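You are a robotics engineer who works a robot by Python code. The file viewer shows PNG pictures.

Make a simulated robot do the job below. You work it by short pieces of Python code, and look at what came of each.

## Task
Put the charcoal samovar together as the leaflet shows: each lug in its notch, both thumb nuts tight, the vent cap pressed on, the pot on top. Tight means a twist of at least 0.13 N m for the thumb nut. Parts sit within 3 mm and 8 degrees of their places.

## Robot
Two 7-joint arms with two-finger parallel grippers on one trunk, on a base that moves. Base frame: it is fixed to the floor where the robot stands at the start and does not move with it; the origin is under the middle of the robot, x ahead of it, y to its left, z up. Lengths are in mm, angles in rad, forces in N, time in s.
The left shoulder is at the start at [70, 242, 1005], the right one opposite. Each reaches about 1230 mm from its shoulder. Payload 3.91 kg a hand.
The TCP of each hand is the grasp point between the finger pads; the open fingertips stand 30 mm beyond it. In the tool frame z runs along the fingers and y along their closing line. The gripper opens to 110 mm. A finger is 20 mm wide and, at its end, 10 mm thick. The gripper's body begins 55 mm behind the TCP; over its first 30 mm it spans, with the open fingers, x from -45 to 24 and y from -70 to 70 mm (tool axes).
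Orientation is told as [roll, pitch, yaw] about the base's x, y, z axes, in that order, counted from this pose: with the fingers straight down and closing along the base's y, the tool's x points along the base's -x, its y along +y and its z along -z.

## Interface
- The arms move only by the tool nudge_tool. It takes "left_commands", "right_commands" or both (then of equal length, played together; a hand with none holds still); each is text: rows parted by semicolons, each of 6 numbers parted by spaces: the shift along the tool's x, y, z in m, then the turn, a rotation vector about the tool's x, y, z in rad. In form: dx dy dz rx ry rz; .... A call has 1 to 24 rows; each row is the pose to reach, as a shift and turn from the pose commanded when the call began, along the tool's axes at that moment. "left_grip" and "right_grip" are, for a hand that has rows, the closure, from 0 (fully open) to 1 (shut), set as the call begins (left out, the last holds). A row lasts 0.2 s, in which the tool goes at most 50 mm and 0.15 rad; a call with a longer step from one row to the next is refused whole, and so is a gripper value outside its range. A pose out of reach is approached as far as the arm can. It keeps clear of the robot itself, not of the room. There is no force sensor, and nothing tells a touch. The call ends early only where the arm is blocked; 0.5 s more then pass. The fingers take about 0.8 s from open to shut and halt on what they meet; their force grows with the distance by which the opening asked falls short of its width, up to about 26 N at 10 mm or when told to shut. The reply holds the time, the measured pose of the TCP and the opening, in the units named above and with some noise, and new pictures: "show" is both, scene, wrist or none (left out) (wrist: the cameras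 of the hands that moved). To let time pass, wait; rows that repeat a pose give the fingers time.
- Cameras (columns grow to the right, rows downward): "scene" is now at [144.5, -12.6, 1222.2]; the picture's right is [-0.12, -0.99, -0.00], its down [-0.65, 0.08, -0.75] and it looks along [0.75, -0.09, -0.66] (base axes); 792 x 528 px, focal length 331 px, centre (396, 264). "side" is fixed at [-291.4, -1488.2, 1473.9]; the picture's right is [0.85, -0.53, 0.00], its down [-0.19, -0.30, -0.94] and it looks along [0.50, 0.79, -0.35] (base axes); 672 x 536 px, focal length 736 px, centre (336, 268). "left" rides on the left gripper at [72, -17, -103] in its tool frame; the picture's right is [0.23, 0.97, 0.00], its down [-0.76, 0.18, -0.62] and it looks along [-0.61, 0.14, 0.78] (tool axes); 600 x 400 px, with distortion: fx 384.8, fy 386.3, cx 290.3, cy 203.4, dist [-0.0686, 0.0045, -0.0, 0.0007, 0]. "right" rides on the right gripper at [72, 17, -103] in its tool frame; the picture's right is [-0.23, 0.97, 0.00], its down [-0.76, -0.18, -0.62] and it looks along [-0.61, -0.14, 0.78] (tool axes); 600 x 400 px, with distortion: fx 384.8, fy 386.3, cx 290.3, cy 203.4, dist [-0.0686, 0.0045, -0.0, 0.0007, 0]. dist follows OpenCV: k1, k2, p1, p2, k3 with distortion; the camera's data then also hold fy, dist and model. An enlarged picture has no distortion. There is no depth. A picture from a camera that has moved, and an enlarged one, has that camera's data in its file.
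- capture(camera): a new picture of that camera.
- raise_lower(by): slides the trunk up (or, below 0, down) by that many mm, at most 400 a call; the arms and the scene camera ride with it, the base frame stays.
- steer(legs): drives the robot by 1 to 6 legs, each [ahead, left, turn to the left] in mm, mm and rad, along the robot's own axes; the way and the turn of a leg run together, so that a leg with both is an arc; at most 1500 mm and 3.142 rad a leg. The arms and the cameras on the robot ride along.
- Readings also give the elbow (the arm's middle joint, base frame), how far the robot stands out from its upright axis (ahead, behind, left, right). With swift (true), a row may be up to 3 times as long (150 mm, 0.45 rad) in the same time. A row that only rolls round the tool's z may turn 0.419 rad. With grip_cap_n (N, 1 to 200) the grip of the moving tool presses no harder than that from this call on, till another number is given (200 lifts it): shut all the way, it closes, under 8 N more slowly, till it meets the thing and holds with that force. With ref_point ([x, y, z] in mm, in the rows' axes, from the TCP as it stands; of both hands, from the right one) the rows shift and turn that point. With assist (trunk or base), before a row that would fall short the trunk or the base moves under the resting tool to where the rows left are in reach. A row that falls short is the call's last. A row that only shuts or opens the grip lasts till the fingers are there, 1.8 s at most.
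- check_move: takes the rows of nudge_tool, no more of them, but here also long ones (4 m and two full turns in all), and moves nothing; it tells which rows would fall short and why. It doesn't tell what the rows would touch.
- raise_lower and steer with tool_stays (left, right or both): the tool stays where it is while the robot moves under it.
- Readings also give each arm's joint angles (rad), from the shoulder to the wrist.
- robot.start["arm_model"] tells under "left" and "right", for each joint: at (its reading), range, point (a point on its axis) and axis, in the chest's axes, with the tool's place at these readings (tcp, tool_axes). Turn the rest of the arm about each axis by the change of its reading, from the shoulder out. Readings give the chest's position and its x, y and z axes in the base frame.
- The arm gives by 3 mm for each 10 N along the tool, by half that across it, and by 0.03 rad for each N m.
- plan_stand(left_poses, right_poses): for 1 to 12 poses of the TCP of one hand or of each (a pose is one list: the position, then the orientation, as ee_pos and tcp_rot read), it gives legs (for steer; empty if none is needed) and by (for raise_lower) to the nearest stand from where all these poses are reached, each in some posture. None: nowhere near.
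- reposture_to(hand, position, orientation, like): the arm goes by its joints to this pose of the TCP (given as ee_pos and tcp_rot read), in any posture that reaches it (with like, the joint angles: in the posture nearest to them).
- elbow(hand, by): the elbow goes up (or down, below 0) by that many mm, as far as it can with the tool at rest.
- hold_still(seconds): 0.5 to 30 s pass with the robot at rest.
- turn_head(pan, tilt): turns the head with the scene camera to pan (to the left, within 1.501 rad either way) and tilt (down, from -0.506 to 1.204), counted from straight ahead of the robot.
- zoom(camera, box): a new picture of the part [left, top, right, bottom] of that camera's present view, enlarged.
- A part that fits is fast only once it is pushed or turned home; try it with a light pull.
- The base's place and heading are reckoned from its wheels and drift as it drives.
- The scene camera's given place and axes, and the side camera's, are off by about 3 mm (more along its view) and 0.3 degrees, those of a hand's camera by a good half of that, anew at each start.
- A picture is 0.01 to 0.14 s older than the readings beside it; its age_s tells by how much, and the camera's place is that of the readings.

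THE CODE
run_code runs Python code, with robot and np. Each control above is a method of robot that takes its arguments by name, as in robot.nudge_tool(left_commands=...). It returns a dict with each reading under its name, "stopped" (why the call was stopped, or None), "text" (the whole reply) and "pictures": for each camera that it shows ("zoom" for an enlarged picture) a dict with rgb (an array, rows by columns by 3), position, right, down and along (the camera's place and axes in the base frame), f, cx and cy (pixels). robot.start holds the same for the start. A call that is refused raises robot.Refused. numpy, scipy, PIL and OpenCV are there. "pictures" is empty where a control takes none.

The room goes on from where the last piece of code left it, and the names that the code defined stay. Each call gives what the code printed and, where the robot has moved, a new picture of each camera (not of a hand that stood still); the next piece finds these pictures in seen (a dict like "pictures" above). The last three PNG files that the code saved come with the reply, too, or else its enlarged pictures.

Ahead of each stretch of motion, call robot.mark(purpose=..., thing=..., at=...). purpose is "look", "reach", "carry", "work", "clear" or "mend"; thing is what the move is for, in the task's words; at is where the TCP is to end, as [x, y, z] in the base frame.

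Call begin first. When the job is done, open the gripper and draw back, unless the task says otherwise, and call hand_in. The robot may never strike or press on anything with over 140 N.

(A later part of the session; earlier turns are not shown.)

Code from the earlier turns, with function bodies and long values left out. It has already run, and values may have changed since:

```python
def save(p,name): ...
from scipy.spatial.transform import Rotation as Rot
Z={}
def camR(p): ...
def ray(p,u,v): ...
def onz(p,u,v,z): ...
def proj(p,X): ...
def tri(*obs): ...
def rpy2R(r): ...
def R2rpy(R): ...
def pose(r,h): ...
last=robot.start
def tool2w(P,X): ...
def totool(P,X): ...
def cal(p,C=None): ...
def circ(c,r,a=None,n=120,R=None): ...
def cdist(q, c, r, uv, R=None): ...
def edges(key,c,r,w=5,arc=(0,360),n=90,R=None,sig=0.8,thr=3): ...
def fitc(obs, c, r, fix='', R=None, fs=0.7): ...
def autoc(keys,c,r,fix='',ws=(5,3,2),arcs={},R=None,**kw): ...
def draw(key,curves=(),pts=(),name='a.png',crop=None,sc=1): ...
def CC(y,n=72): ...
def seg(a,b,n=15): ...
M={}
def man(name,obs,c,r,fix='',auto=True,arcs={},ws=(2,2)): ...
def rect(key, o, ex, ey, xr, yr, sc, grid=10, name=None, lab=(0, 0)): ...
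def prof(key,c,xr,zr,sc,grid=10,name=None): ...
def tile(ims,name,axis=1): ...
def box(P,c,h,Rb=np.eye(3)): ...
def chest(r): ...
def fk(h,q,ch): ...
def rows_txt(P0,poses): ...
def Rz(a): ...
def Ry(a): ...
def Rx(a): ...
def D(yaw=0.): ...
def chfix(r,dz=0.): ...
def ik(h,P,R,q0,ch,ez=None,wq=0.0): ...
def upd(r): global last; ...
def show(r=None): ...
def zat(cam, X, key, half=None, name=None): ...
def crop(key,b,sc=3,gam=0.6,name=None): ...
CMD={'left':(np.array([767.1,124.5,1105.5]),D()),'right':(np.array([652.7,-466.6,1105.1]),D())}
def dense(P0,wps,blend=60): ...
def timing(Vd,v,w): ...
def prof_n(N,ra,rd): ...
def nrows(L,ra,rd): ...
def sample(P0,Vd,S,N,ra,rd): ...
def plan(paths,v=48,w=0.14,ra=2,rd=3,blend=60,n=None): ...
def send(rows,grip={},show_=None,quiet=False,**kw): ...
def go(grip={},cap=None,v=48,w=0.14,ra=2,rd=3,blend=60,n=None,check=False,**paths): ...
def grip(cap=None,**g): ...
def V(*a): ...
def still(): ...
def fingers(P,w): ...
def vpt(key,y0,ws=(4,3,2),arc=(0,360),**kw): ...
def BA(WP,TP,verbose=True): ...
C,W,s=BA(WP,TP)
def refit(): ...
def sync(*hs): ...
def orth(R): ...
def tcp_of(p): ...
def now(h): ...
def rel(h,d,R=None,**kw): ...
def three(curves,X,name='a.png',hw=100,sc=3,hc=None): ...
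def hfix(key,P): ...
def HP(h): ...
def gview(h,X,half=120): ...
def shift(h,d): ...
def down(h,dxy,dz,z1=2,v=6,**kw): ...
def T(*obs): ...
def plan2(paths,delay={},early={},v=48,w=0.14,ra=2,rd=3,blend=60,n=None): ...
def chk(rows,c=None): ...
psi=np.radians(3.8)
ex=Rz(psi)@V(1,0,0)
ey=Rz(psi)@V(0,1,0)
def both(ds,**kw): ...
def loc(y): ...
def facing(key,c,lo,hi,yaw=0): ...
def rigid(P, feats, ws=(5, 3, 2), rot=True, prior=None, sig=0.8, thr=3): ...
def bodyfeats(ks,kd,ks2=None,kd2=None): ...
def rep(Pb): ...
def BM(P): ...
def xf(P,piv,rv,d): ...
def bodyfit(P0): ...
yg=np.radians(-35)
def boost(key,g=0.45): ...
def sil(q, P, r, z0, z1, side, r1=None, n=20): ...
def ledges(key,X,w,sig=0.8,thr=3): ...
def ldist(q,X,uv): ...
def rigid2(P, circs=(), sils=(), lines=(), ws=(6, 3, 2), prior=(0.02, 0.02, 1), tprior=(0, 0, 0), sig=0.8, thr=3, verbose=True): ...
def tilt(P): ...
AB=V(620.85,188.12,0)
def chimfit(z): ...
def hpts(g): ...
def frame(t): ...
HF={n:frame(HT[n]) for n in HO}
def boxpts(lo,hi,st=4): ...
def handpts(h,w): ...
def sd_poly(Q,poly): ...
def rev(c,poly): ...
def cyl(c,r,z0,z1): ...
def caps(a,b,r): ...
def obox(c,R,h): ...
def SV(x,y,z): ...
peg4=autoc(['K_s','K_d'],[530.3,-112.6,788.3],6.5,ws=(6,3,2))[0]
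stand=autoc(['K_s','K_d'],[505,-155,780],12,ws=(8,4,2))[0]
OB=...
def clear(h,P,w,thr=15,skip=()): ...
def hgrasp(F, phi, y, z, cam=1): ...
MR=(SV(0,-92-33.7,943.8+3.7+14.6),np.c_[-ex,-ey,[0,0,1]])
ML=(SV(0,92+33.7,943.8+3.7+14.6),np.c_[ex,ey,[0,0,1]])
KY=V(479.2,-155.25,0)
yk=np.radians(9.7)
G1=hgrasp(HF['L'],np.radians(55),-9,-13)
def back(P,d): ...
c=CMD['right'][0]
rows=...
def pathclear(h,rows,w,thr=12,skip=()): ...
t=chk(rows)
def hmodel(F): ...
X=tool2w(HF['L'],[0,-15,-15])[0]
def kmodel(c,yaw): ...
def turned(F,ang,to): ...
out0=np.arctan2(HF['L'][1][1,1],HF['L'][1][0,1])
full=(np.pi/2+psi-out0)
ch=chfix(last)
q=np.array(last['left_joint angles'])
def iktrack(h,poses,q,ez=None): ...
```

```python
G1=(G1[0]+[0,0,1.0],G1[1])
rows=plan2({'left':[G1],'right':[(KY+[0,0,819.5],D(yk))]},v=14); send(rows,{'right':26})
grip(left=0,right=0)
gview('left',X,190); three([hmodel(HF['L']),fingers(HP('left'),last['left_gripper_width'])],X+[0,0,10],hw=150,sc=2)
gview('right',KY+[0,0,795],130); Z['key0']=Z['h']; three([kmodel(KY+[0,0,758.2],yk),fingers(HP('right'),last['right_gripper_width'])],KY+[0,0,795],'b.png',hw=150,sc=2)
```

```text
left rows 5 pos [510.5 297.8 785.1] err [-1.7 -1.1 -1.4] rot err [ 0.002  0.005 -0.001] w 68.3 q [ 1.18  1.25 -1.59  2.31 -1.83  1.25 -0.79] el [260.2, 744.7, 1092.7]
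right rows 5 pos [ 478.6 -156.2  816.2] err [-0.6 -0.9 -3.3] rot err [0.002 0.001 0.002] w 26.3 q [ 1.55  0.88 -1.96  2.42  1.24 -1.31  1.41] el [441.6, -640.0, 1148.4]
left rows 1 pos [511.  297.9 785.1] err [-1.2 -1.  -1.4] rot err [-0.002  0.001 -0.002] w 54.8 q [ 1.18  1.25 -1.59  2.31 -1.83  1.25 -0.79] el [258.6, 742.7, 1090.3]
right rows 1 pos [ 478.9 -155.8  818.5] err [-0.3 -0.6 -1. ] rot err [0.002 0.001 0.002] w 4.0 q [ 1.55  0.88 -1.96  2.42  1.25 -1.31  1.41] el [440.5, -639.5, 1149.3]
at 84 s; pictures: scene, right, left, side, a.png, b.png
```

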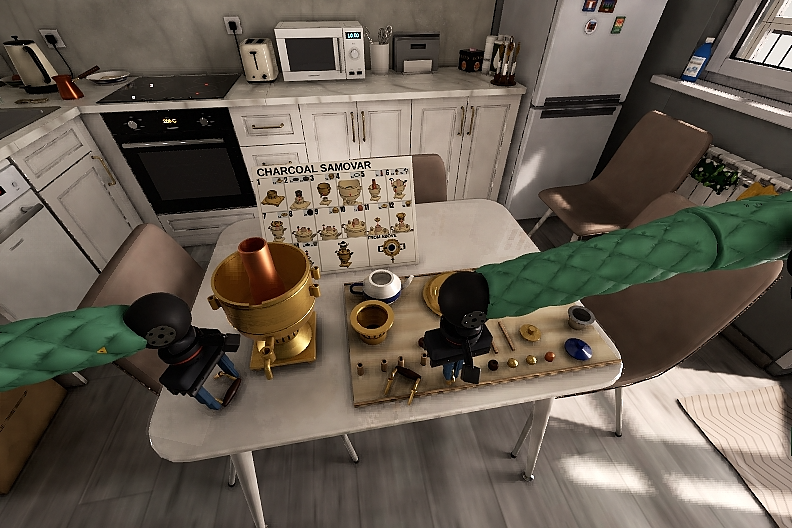

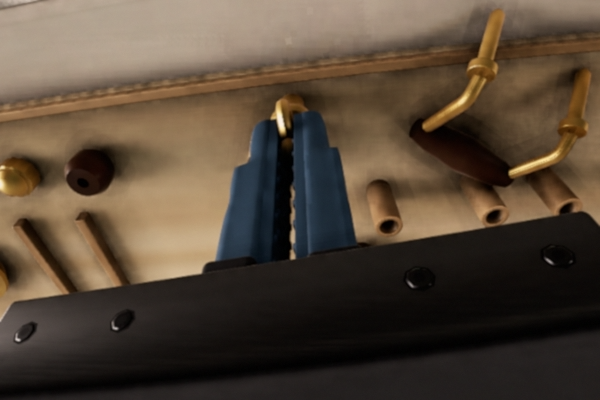

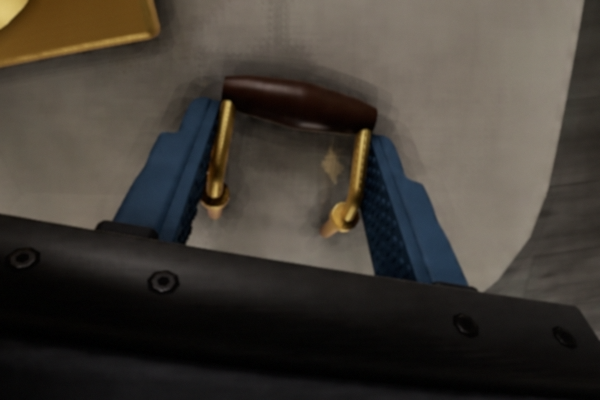

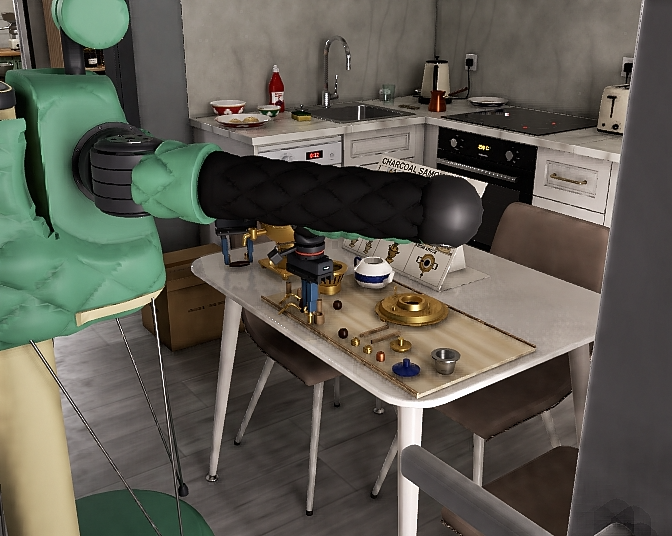

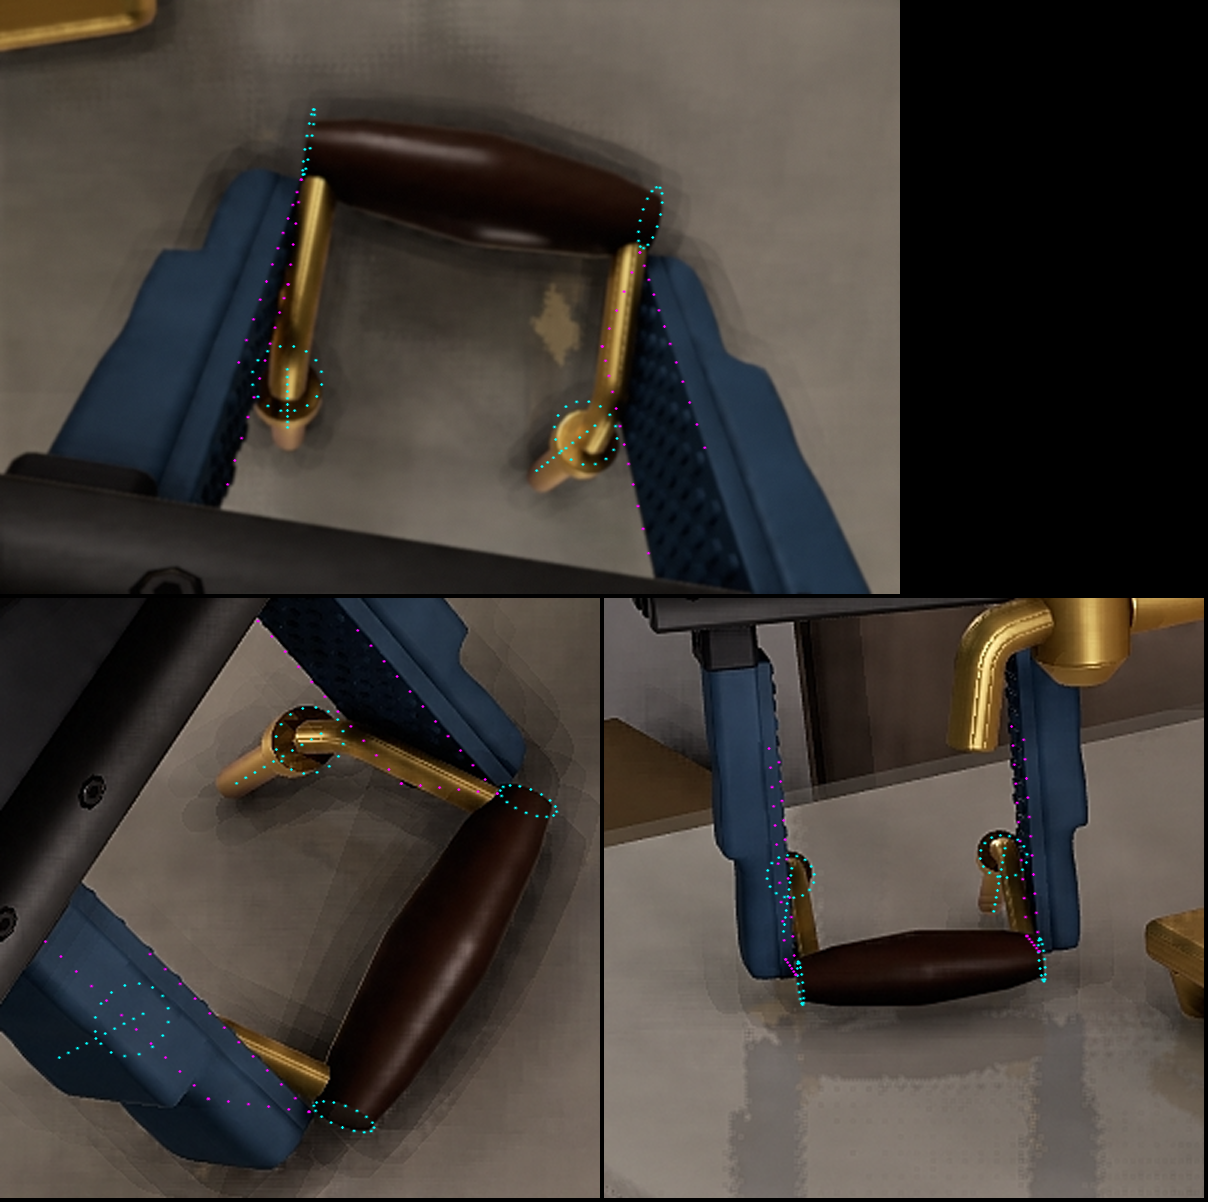

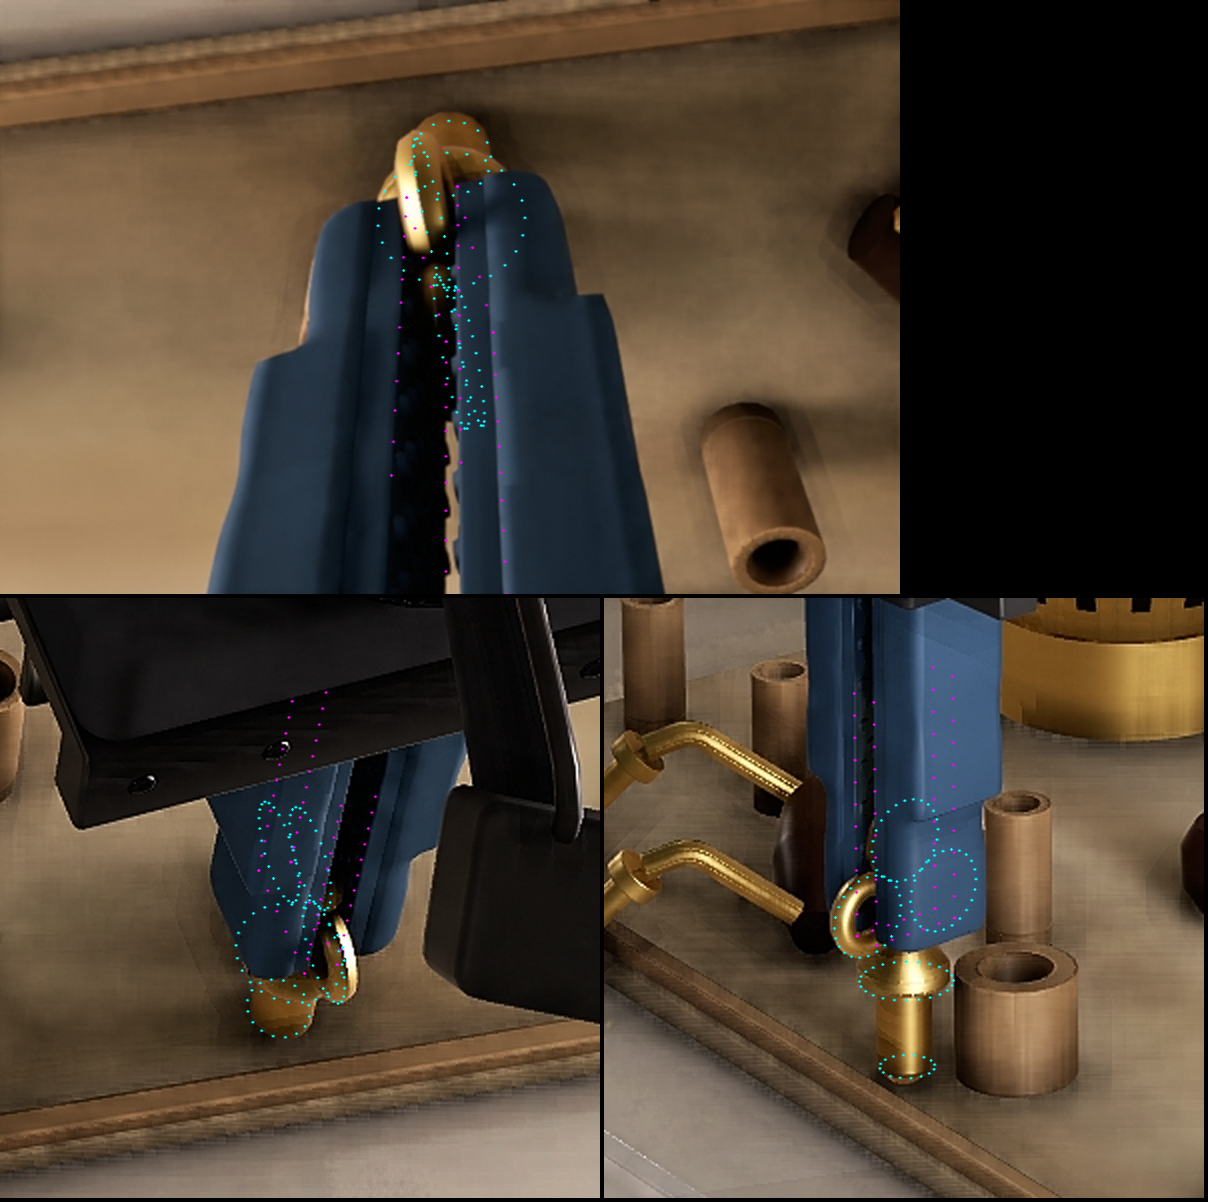

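```python
TS=SV(-117.33,0,888.65); ykm=psi+np.pi/2
piv=tool2w(HF['L'],[0,-15,-15])[0]; to=V(492,335,piv[2]); ang=np.radians(150); cl=CMD['left']
wl=[xf(cl,piv,[0,0,0.03],[-1,8,16])+(10,),xf(cl,piv,[0,0,0.55],(to-piv)*0.8+[0,0,18])+(8,),xf(cl,piv,[0,0,ang-0.15],to-piv+[0,0,16])+(6,),xf(cl,piv,[0,0,ang],to-piv+[0,0,-0.3])]
HL2=xf(HF['L'],piv,[0,0,ang],to-piv)
wr=[(KY+[0,0,930],D(yk+0.1)),(V(470,90,985),D(ykm-0.2)),(TS*[1,1,0]+[0,0,985],D(ykm),20),(TS*[1,1,0]+[0,0,956],D(ykm))]
rows=plan2({'left':wl,'right':wr},delay={'right':2},w=0.145,rd=2.5,ra=1.5)
print(len(rows['left']),pathclear('left',rows['left'],56,skip=('table',)),pathclear('right',rows['right'],4)); t=chk(rows); print(t)
print([round(r[0][2]-cl[0][2],1) for r in rows['left']])
robot.mark(purpose='carry',thing='tap key (left handle turned clear of the tap)',at=list(TS*[1,1,0]+[0,0,930]))
if t=='every row is in reach' and len(rows['left'])<=24: send(rows)
gview('right',TS+[0,0,10],130)
three([kmodel(TS+[0,0,6.05],ykm),circ(TS,10.9,n=30),fingers(HP('right'),last['right_gripper_width'])],TS+[0,0,10],'b.png',hw=75,sc=4)
```

```text
20 {} {}
every row is in reach
[np.float64(12.8), np.float64(16.6), np.float64(17.2), np.float64(17.6), np.float64(17.6), np.float64(17.6), np.float64(17.5), np.float64(17.4), np.float64(17.3), np.float64(17.2), np.float64(17.0), np.float64(16.8), np.float64(16.6), np.float64(16.2), np.float64(15.7), np.float64(15.0), np.float64(13.9), np.float64(11.5), np.float64(3.4), np.float64(-0.3)]
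left rows 20 pos [491.4 333.5 785.4] err [-1.4 -1.9 -0.8] rot err [ 0.     0.001 -0.003] w 54.8 q [ 1.03  1.26 -1.49  2.41 -2.15  1.48  1.94] el [240.5, 744.6, 1076.4]
right rows 20 pos [503.7 180.3 953.9] err [-0.1 -0.  -2.1] rot err [-0.001 -0.001 -0.002] w 4.0 q [ 1.7   0.18 -1.73  2.07  1.61 -1.4   0.24] el [606.3, -306.3, 1236.2]
at 88 s; pictures: scene, right, left, side, b.png
```

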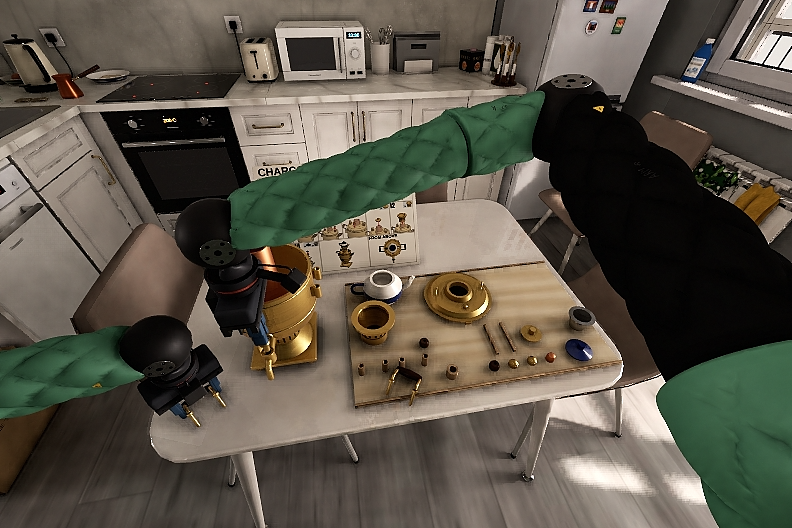

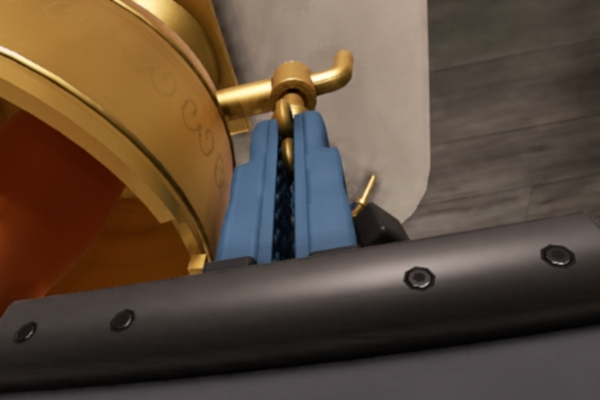

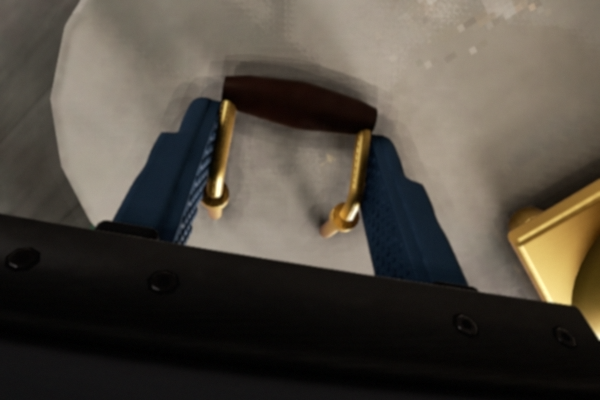

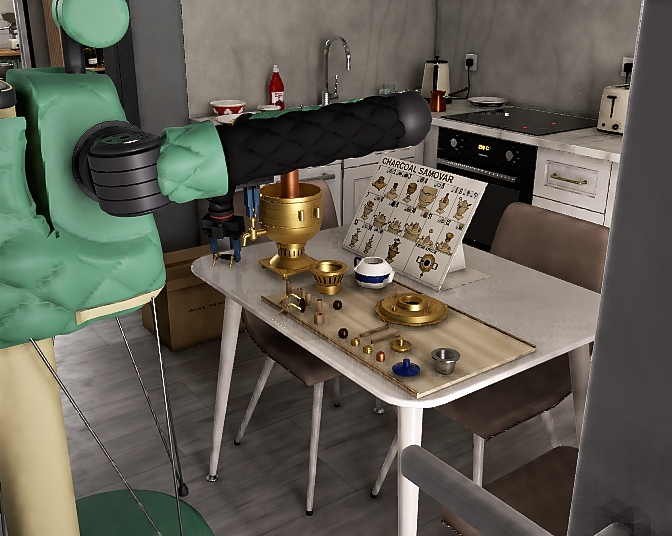

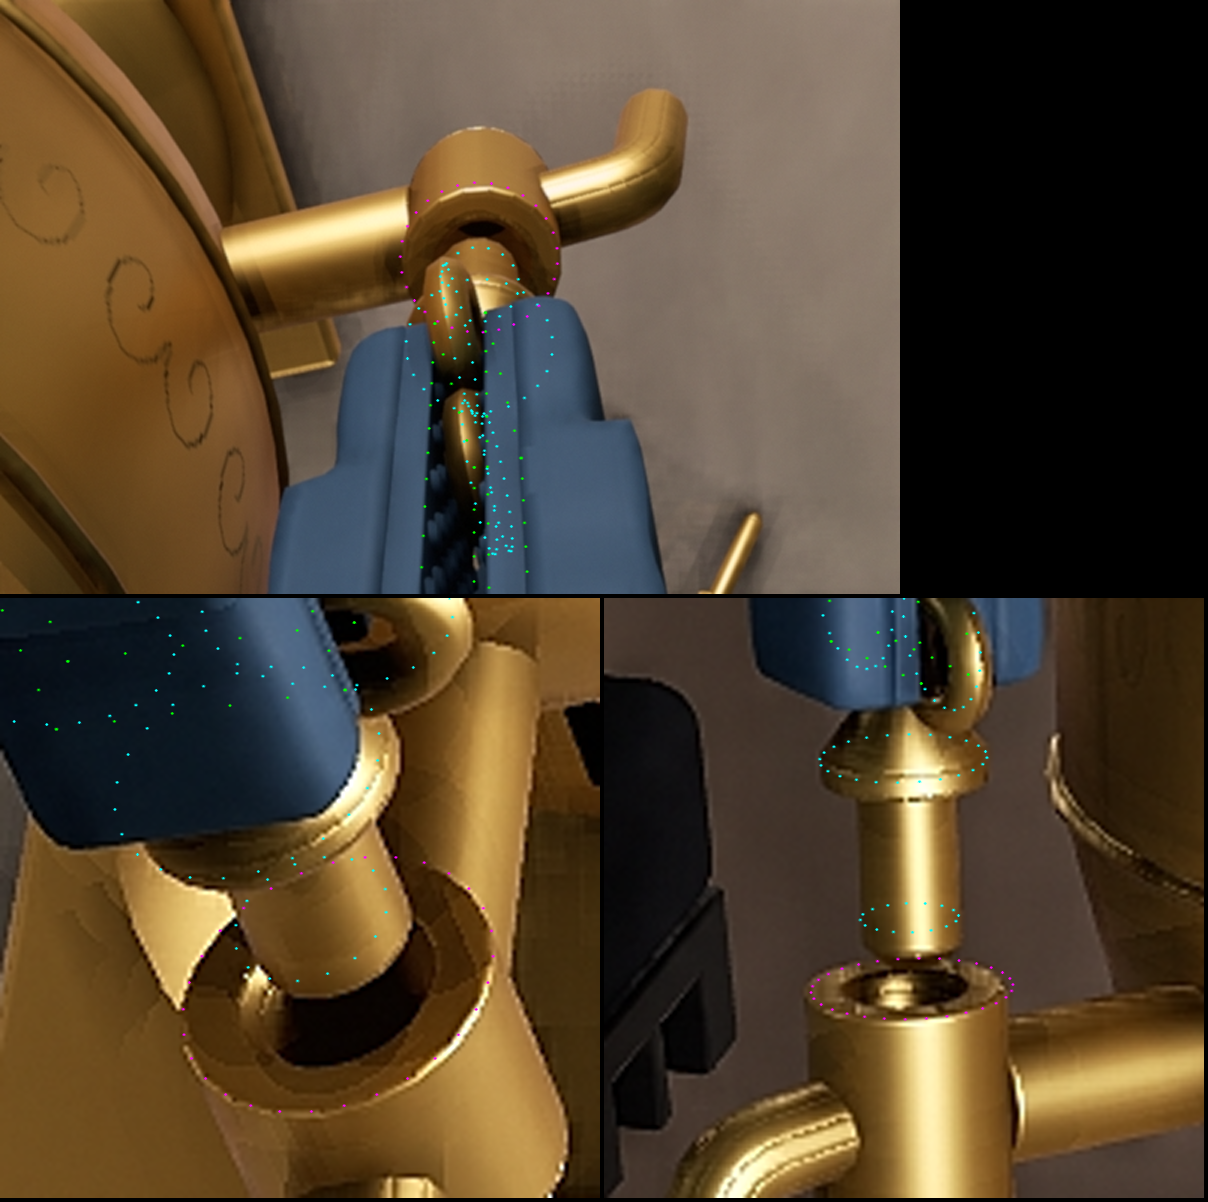

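```python
I3=np.eye(3)
Ps=rigid2((TS,I3),[('t_s',[0,0,0],11,facing('t_s',TS,-100,120),60),('t_d',[0,0,0],11,facing('t_d',TS,-90,90),40)],[('t_d',11,-8,-2,-1),('t_s',11,-12,-2,1)],prior=(30,30,30),ws=(3,2,2)); print('socket',Ps[0])
Pk=rigid2((TS+[0,-1,4.5],I3),[('t_s',[0,0,2],5.3,facing('t_s',TS,-70,70),30)],[('t_d',5.3,4,17,1),('t_d',5.3,4,17,-1),('t_s',5.3,2,8,1),('t_s',5.3,2,8,-1)],prior=(3,3,30),ws=(4,3,2)); print('stem',Pk[0],tilt(Pk))
gview('right',TS+[0,0,5],50)
three([circ(Pk[0]+[0,0,2],5.3,n=24),circ(Ps[0],11,n=30),circ(Ps[0],7.3,n=30),circ(Pk[0]+[0,0,20],9,n=24)],TS+[0,0,5],'b.png',hw=60,sc=5)
```

```text
res [(0.24, 0.24, 53), (-0.15, 0.23, 28), (0.55, 0.55, 20), (-0.51, 0.51, 15)]
socket [503.803 180.605 888.356]
res [(-0.01, 0.01, 30), (0.26, 0.26, 20), (-0.24, 0.24, 20), (-0.25, 0.25, 20), (0.26, 0.26, 19)]
stem [503.49  179.003 892.495] [-0. -0.  0.]
at 88 s; pictures: b.png
```

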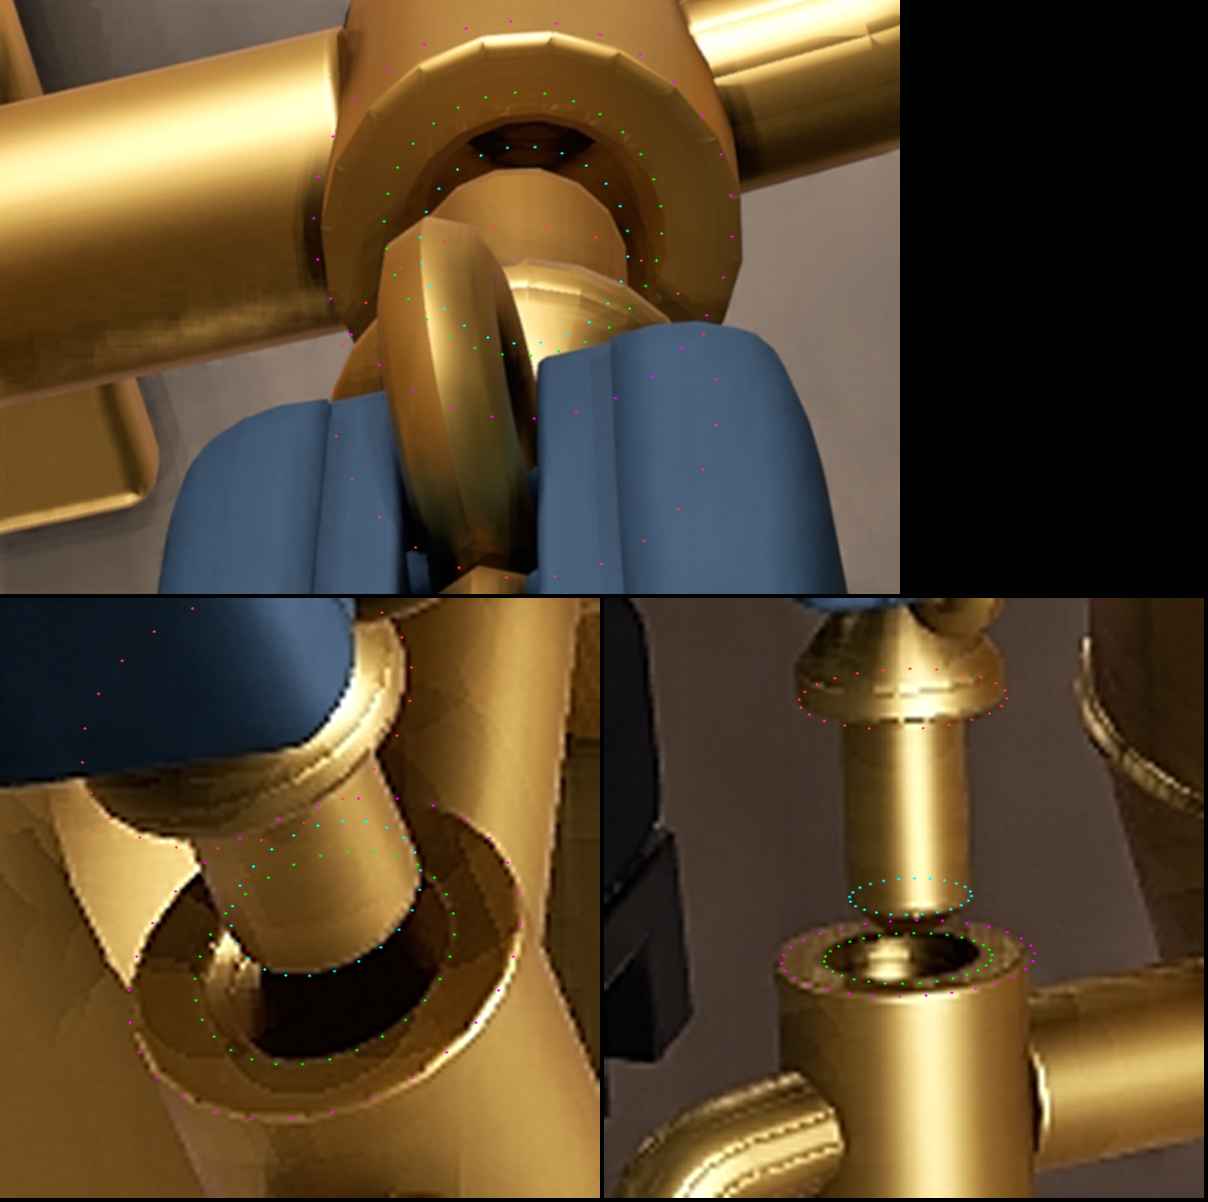

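```python
c,R=CMD['right']
rows=plan2({'right':[(c+[0.2,1.55,-1.5],R,1),(c+[0.2,1.55,-24.8],R)]},v=6); rows['left']=[CMD['left']]*len(rows['right'])
send(rows,{'left':66})
gview('right',TS+[0,0,5],70)
three([circ(Ps[0],11,n=30),circ(Ps[0],9,n=24)],TS+[0,0,5],'b.png',hw=75,sc=4)
```

```text
right rows 7 pos [503.  182.  929.5] err [-1.   0.1 -1.7] rot err [-0.004  0.007 -0.002] w 4.0 q [ 1.67  0.18 -1.75  2.06  1.58 -1.38  0.24] el [608.0, -301.0, 1218.4]
left rows 7 pos [491.9 333.3 785.4] err [-0.9 -2.1 -0.8] rot err [-0.001  0.001 -0.003] w 65.7 q [ 1.03  1.26 -1.48  2.41 -2.15  1.47  1.94] el [240.5, 744.6, 1076.4]
at 90 s; pictures: scene, right, left, side, b.png
```

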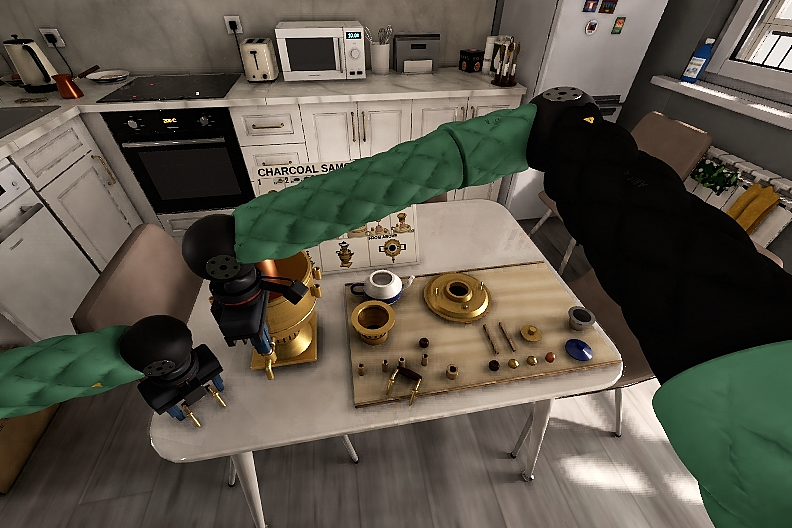

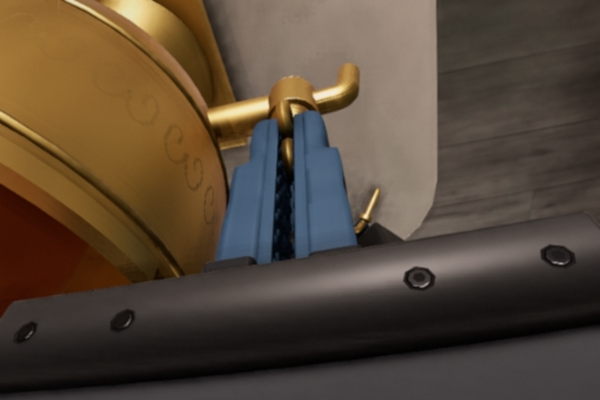

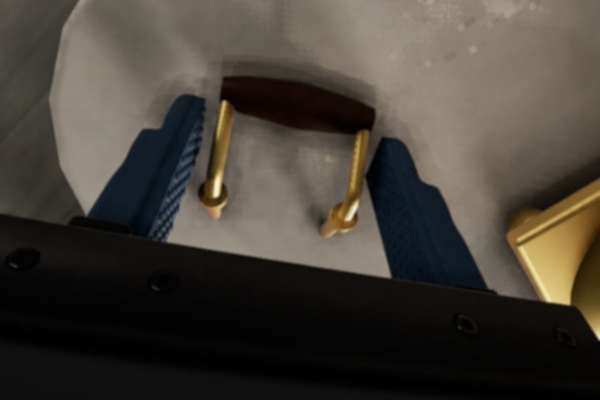

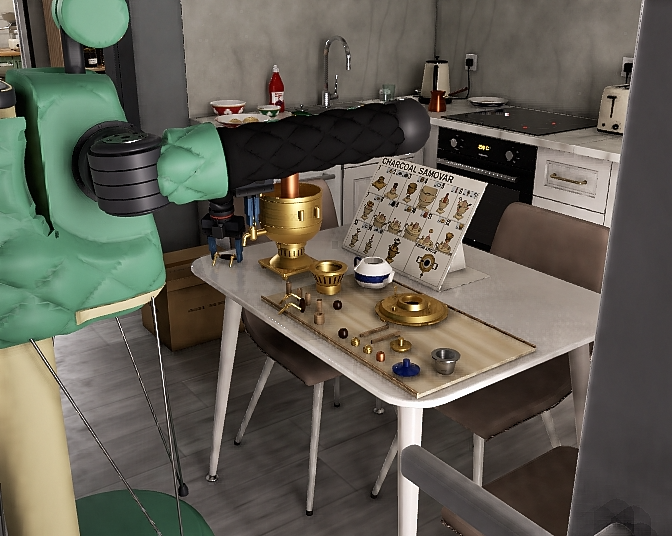

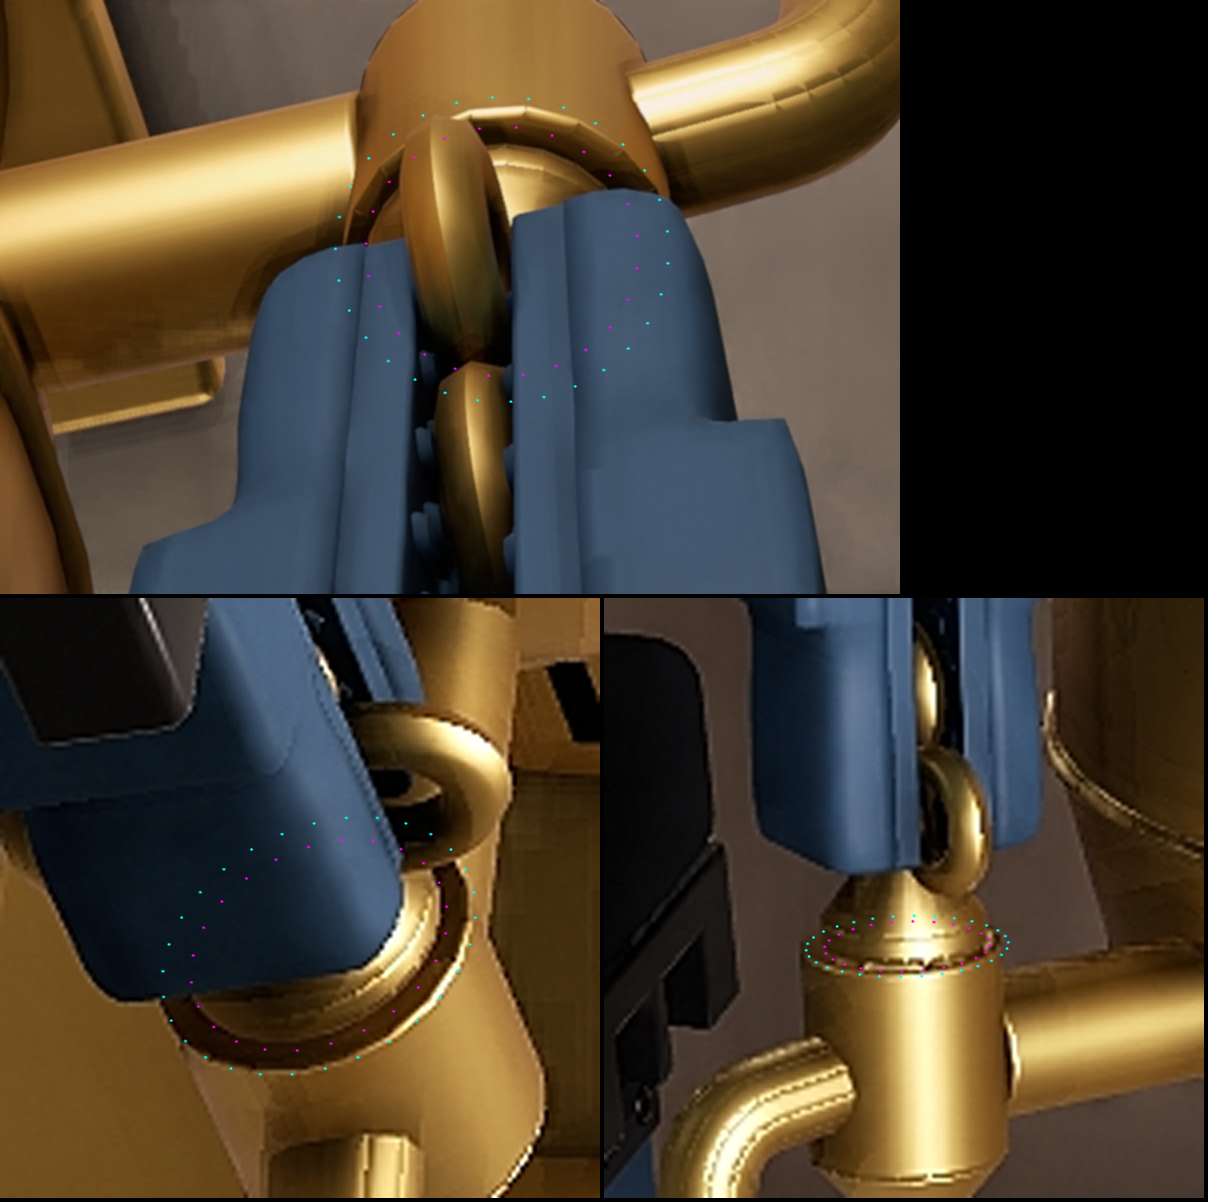

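```python
robot.mark(purpose='clear',thing='tap key',at=[500,170,1000])
grip(right=16)
shift('right',[-0.3,-0.7,-0.5])
PHI=np.radians(15)
GRh=hgrasp(HF['R'],PHI,-15,-9.5); GLh=hgrasp(HL2,PHI,-15,-9.5)
c,R=CMD['right']
OB['key']=obox(TS+[0,0,22],Rz(psi),V(3,18,17))
wr=[(c+[0,0,75],R,25),(V(495,30,985),Rz(0.5)@R),back(GRh,140)+(50,),back(GRh,45)]
tip=lambda P: tool2w(P,[0,0,30])[0]
cl=CMD['left']; wl=[]
for s in np.linspace(0,1,6)[1:]:
    Rm=Rot.from_rotvec(s*Rot.from_matrix(GLh[1]@cl[1].T).as_rotvec()).as_matrix()@cl[1]; tp_=tip(cl)*(1-s)+tip(GLh)*s+[0,0,3*np.sin(np.pi*s)]
    wl.append((tp_-30*Rm[:,2],Rm,3))
rows=plan2({'right':wr,'left':wl},delay={'left':3})
print(len(rows['left']),pathclear('left',rows['left'],66),pathclear('right',rows['right'],16)); t=chk(rows); print(t)
robot.mark(purpose='reach',thing='handles',at=list(GRh[0]))
if t=='every row is in reach' and len(rows['left'])<=24: send(rows)
X=tool2w(HL2,[0,-15,-15])[0]
gview('left',X,190); Z['hL']=Z['h'];Z['sL']=Z['t_s'];Z['dL']=Z['t_d']; three([hmodel(HL2),fingers(HP('left'),last['left_gripper_width'])],X+[0,0,10],hw=150,sc=2)
X=tool2w(HF['R'],[0,-15,-15])[0]
gview('right',X,170); three([hmodel(HF['R']),fingers(HP('right'),last['right_gripper_width'])],X+[0,0,10],'b.png',hw=150,sc=2)
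```

```text
right rows 1 pos [502.8 181.7 927.8] err [-1.2 -0.2 -3.4] rot err [-0.004  0.007 -0.002] w 16.1 q [ 1.67  0.18 -1.75  2.06  1.57 -1.38  0.24] el [608.0, -301.0, 1218.4]
14 {('f+', 'table'): (4.0, 0), ('f-', 'table'): (4.8, 0)} {('f+', 'key'): (5.0, 0), ('f-', 'key'): (5.0, 0), ('f-', 'body'): (8.0, 0)}
every row is in reach
right rows 14 pos [518.5 -92.6 833.8] err [ 0.2 -2.7 -2.4] rot err [ 0.     0.003 -0.001] w 16.1 q [ 1.38  0.85 -1.71  2.18  1.78 -1.21 -1.42] el [444.9, -623.0, 1094.2]
left rows 14 pos [505.4 347.5 787.1] err [-0.9 -0.5 -1.3] rot err [ 0.001 -0.001 -0.004] w 65.7 q [ 1.02  1.3  -1.41  2.13 -1.35  1.36  1.48] el [230.3, 753.5, 1085.7]
at 95 s; pictures: scene, right, left, side, a.png, b.png
```

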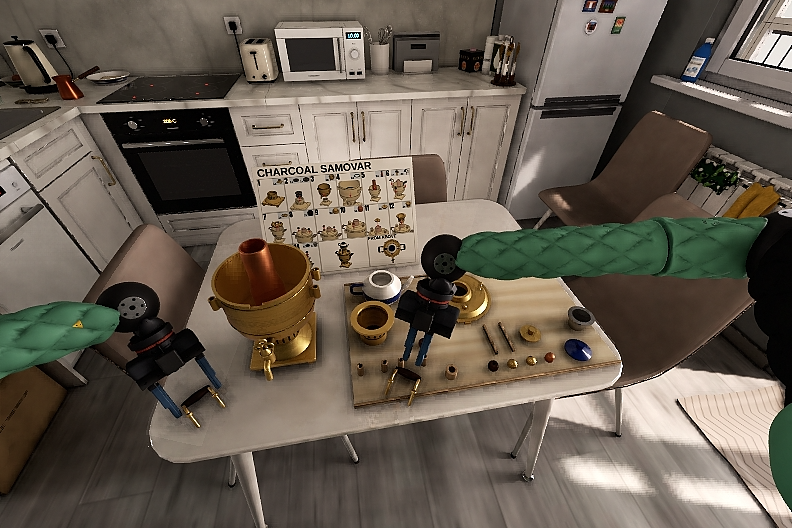

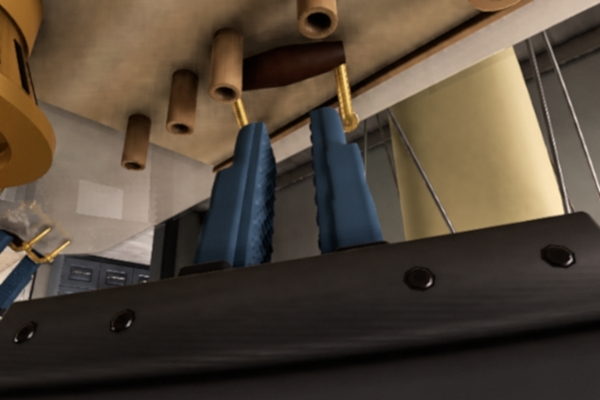

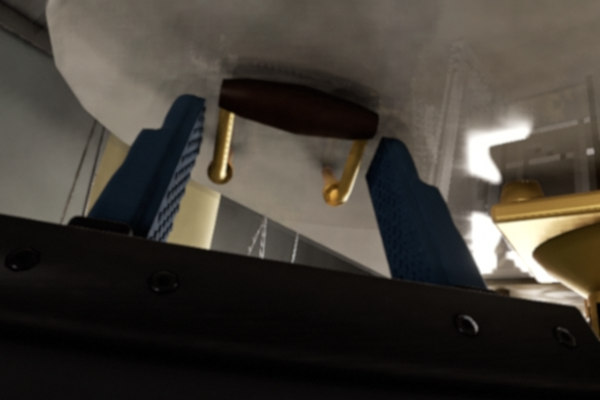

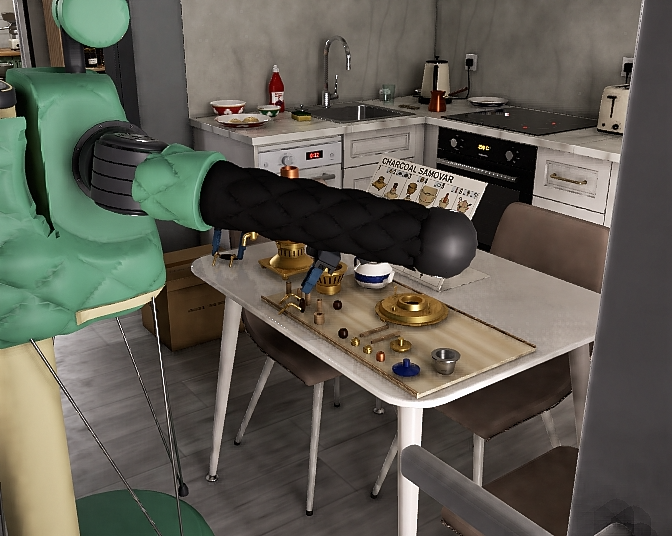

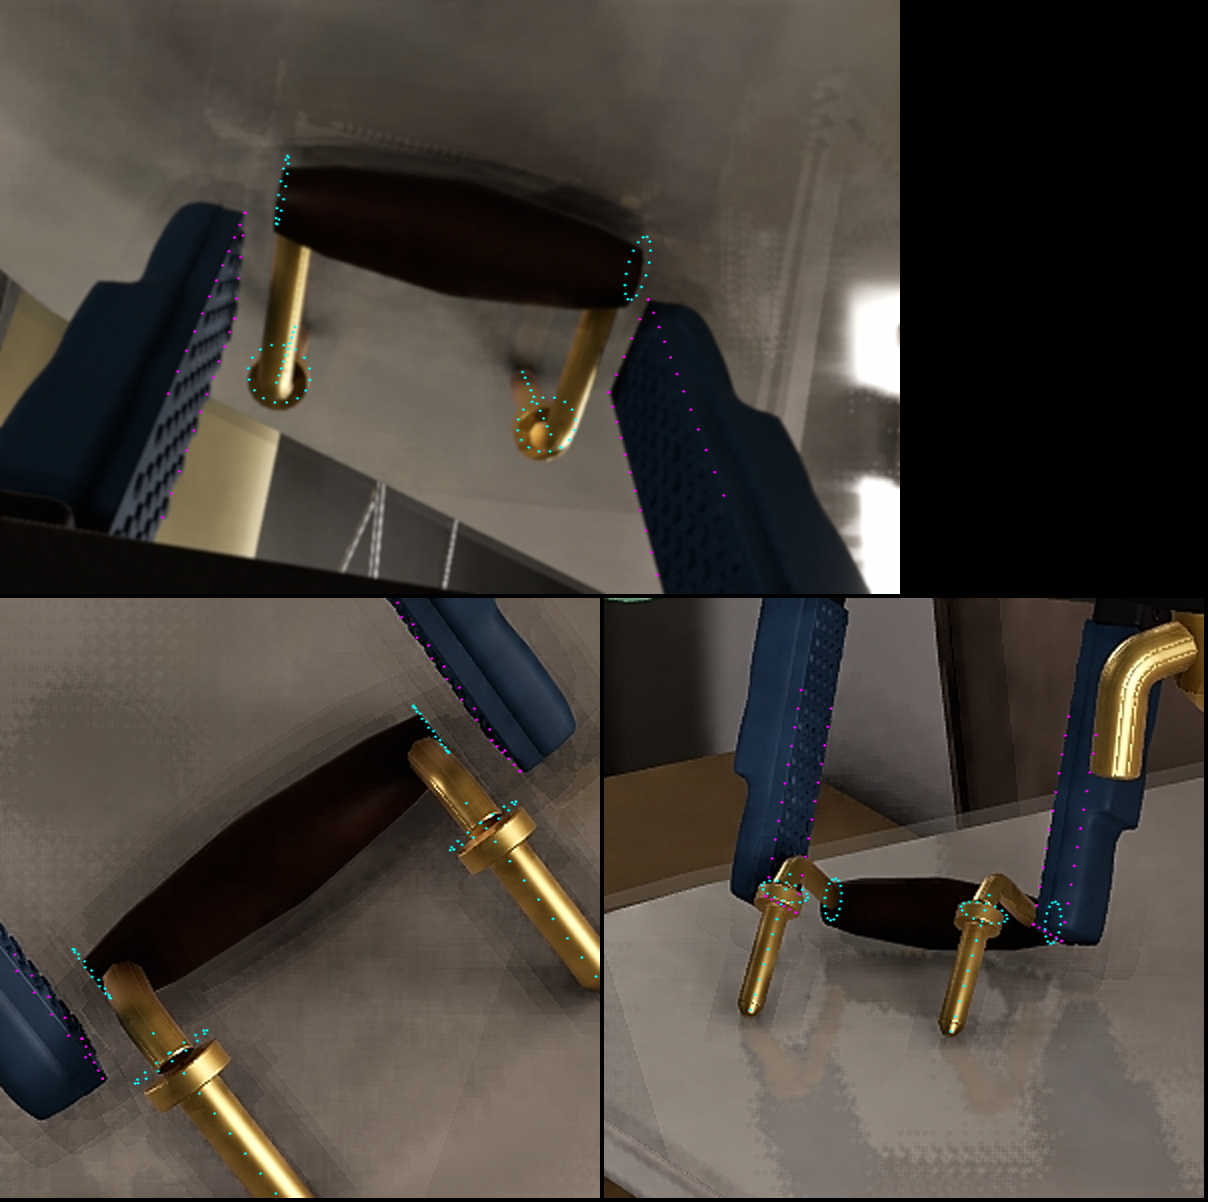

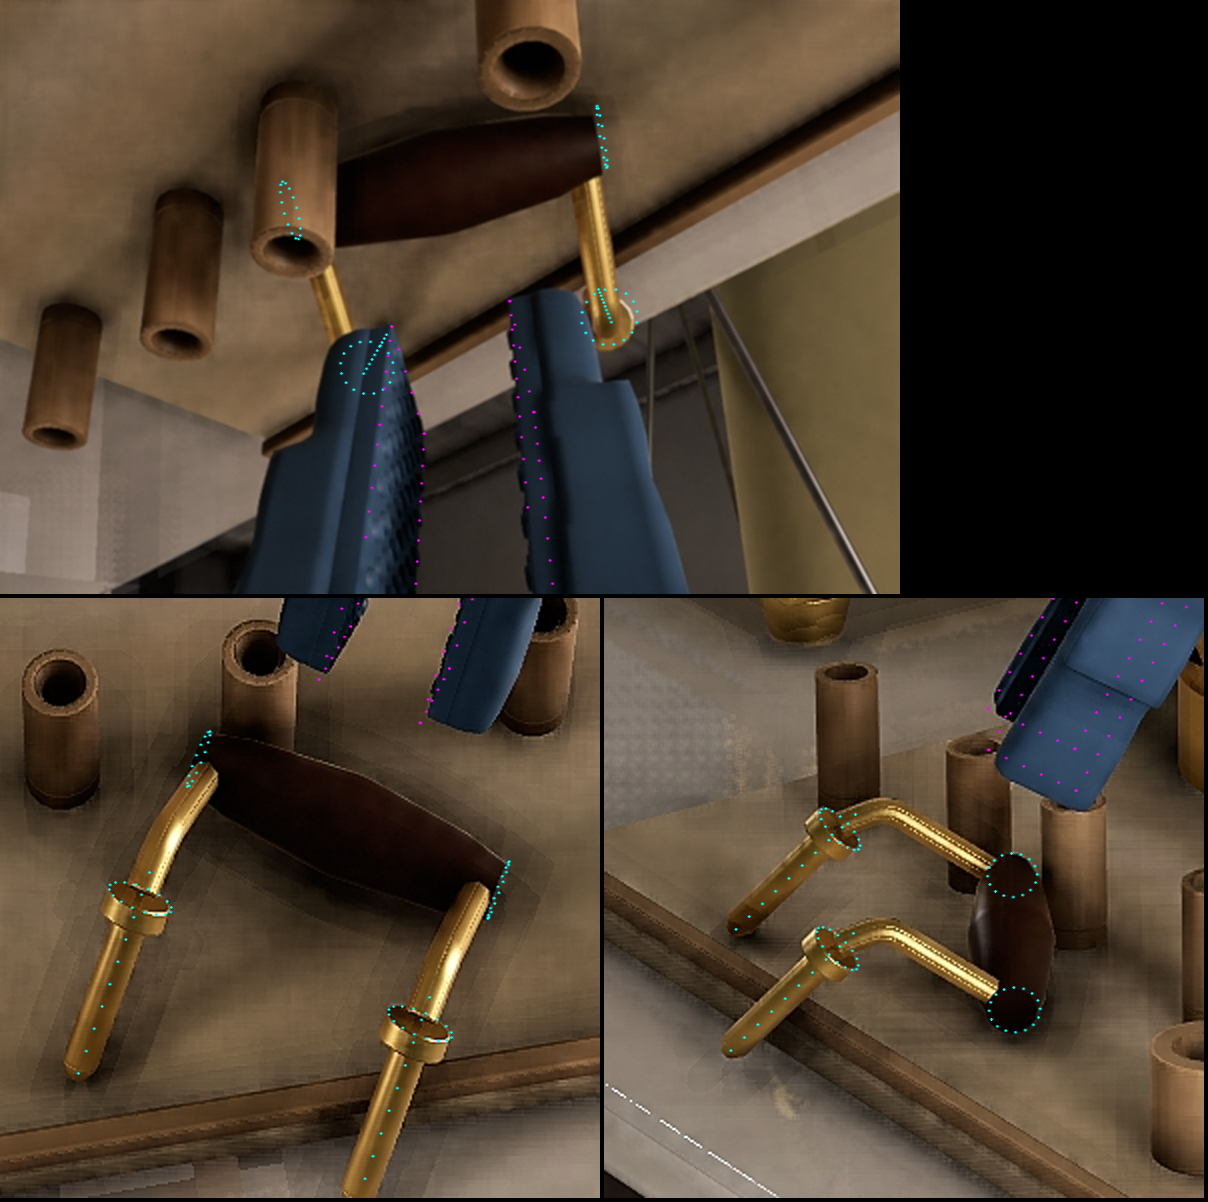

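```python
shift('right',[0.8,-1.0,0.3])
rows=plan2({'right':[GRh]},v=10,ra=4,rd=2.5)
for wd in(16,35,50): print(wd,pathclear('right',rows['right'][:4],wd,8))
print(pathclear('right',rows['right'],62,8),len(rows['right']))
rows['left']=[CMD['left']]*len(rows['right'])
send(rows,{'right':62,'left':0})
X=tool2w(HF['R'],[0,-15,-15])[0]
gview('right',X,170); three([hmodel(HF['R']),fingers(HP('right'),last['right_gripper_width'])],X+[0,0,10],'b.png',hw=150,sc=2)
```

```text
16 {('f-', 'peg3'): (4.1, 3)}
35 {('f-', 'peg3'): (2.8, 3)}
50 {('f-', 'peg3'): (2.9, 3)}
{('f-', 'peg3'): (4.9, 7), ('f-', 'peg2'): (3.8, 7), ('f+', 'board'): (4.0, 7)} 8
right rows 8 pos [500.3 -76.9 795.1] err [-0.9 -0.5 -1.7] rot err [-0.002  0.006 -0.001] w 61.6 q [ 1.32  0.82 -1.74  2.18  1.7  -1.17 -1.38] el [452.2, -609.9, 1067.9]
left rows 8 pos [505.5 348.  786.7] err [-0.8 -0.  -1.7] rot err [-0.002  0.004 -0.005] w 53.9 q [ 1.02  1.3  -1.41  2.13 -1.35  1.36  1.48] el [228.2, 752.6, 1081.0]
at 97 s; pictures: scene, right, left, side, b.png
```

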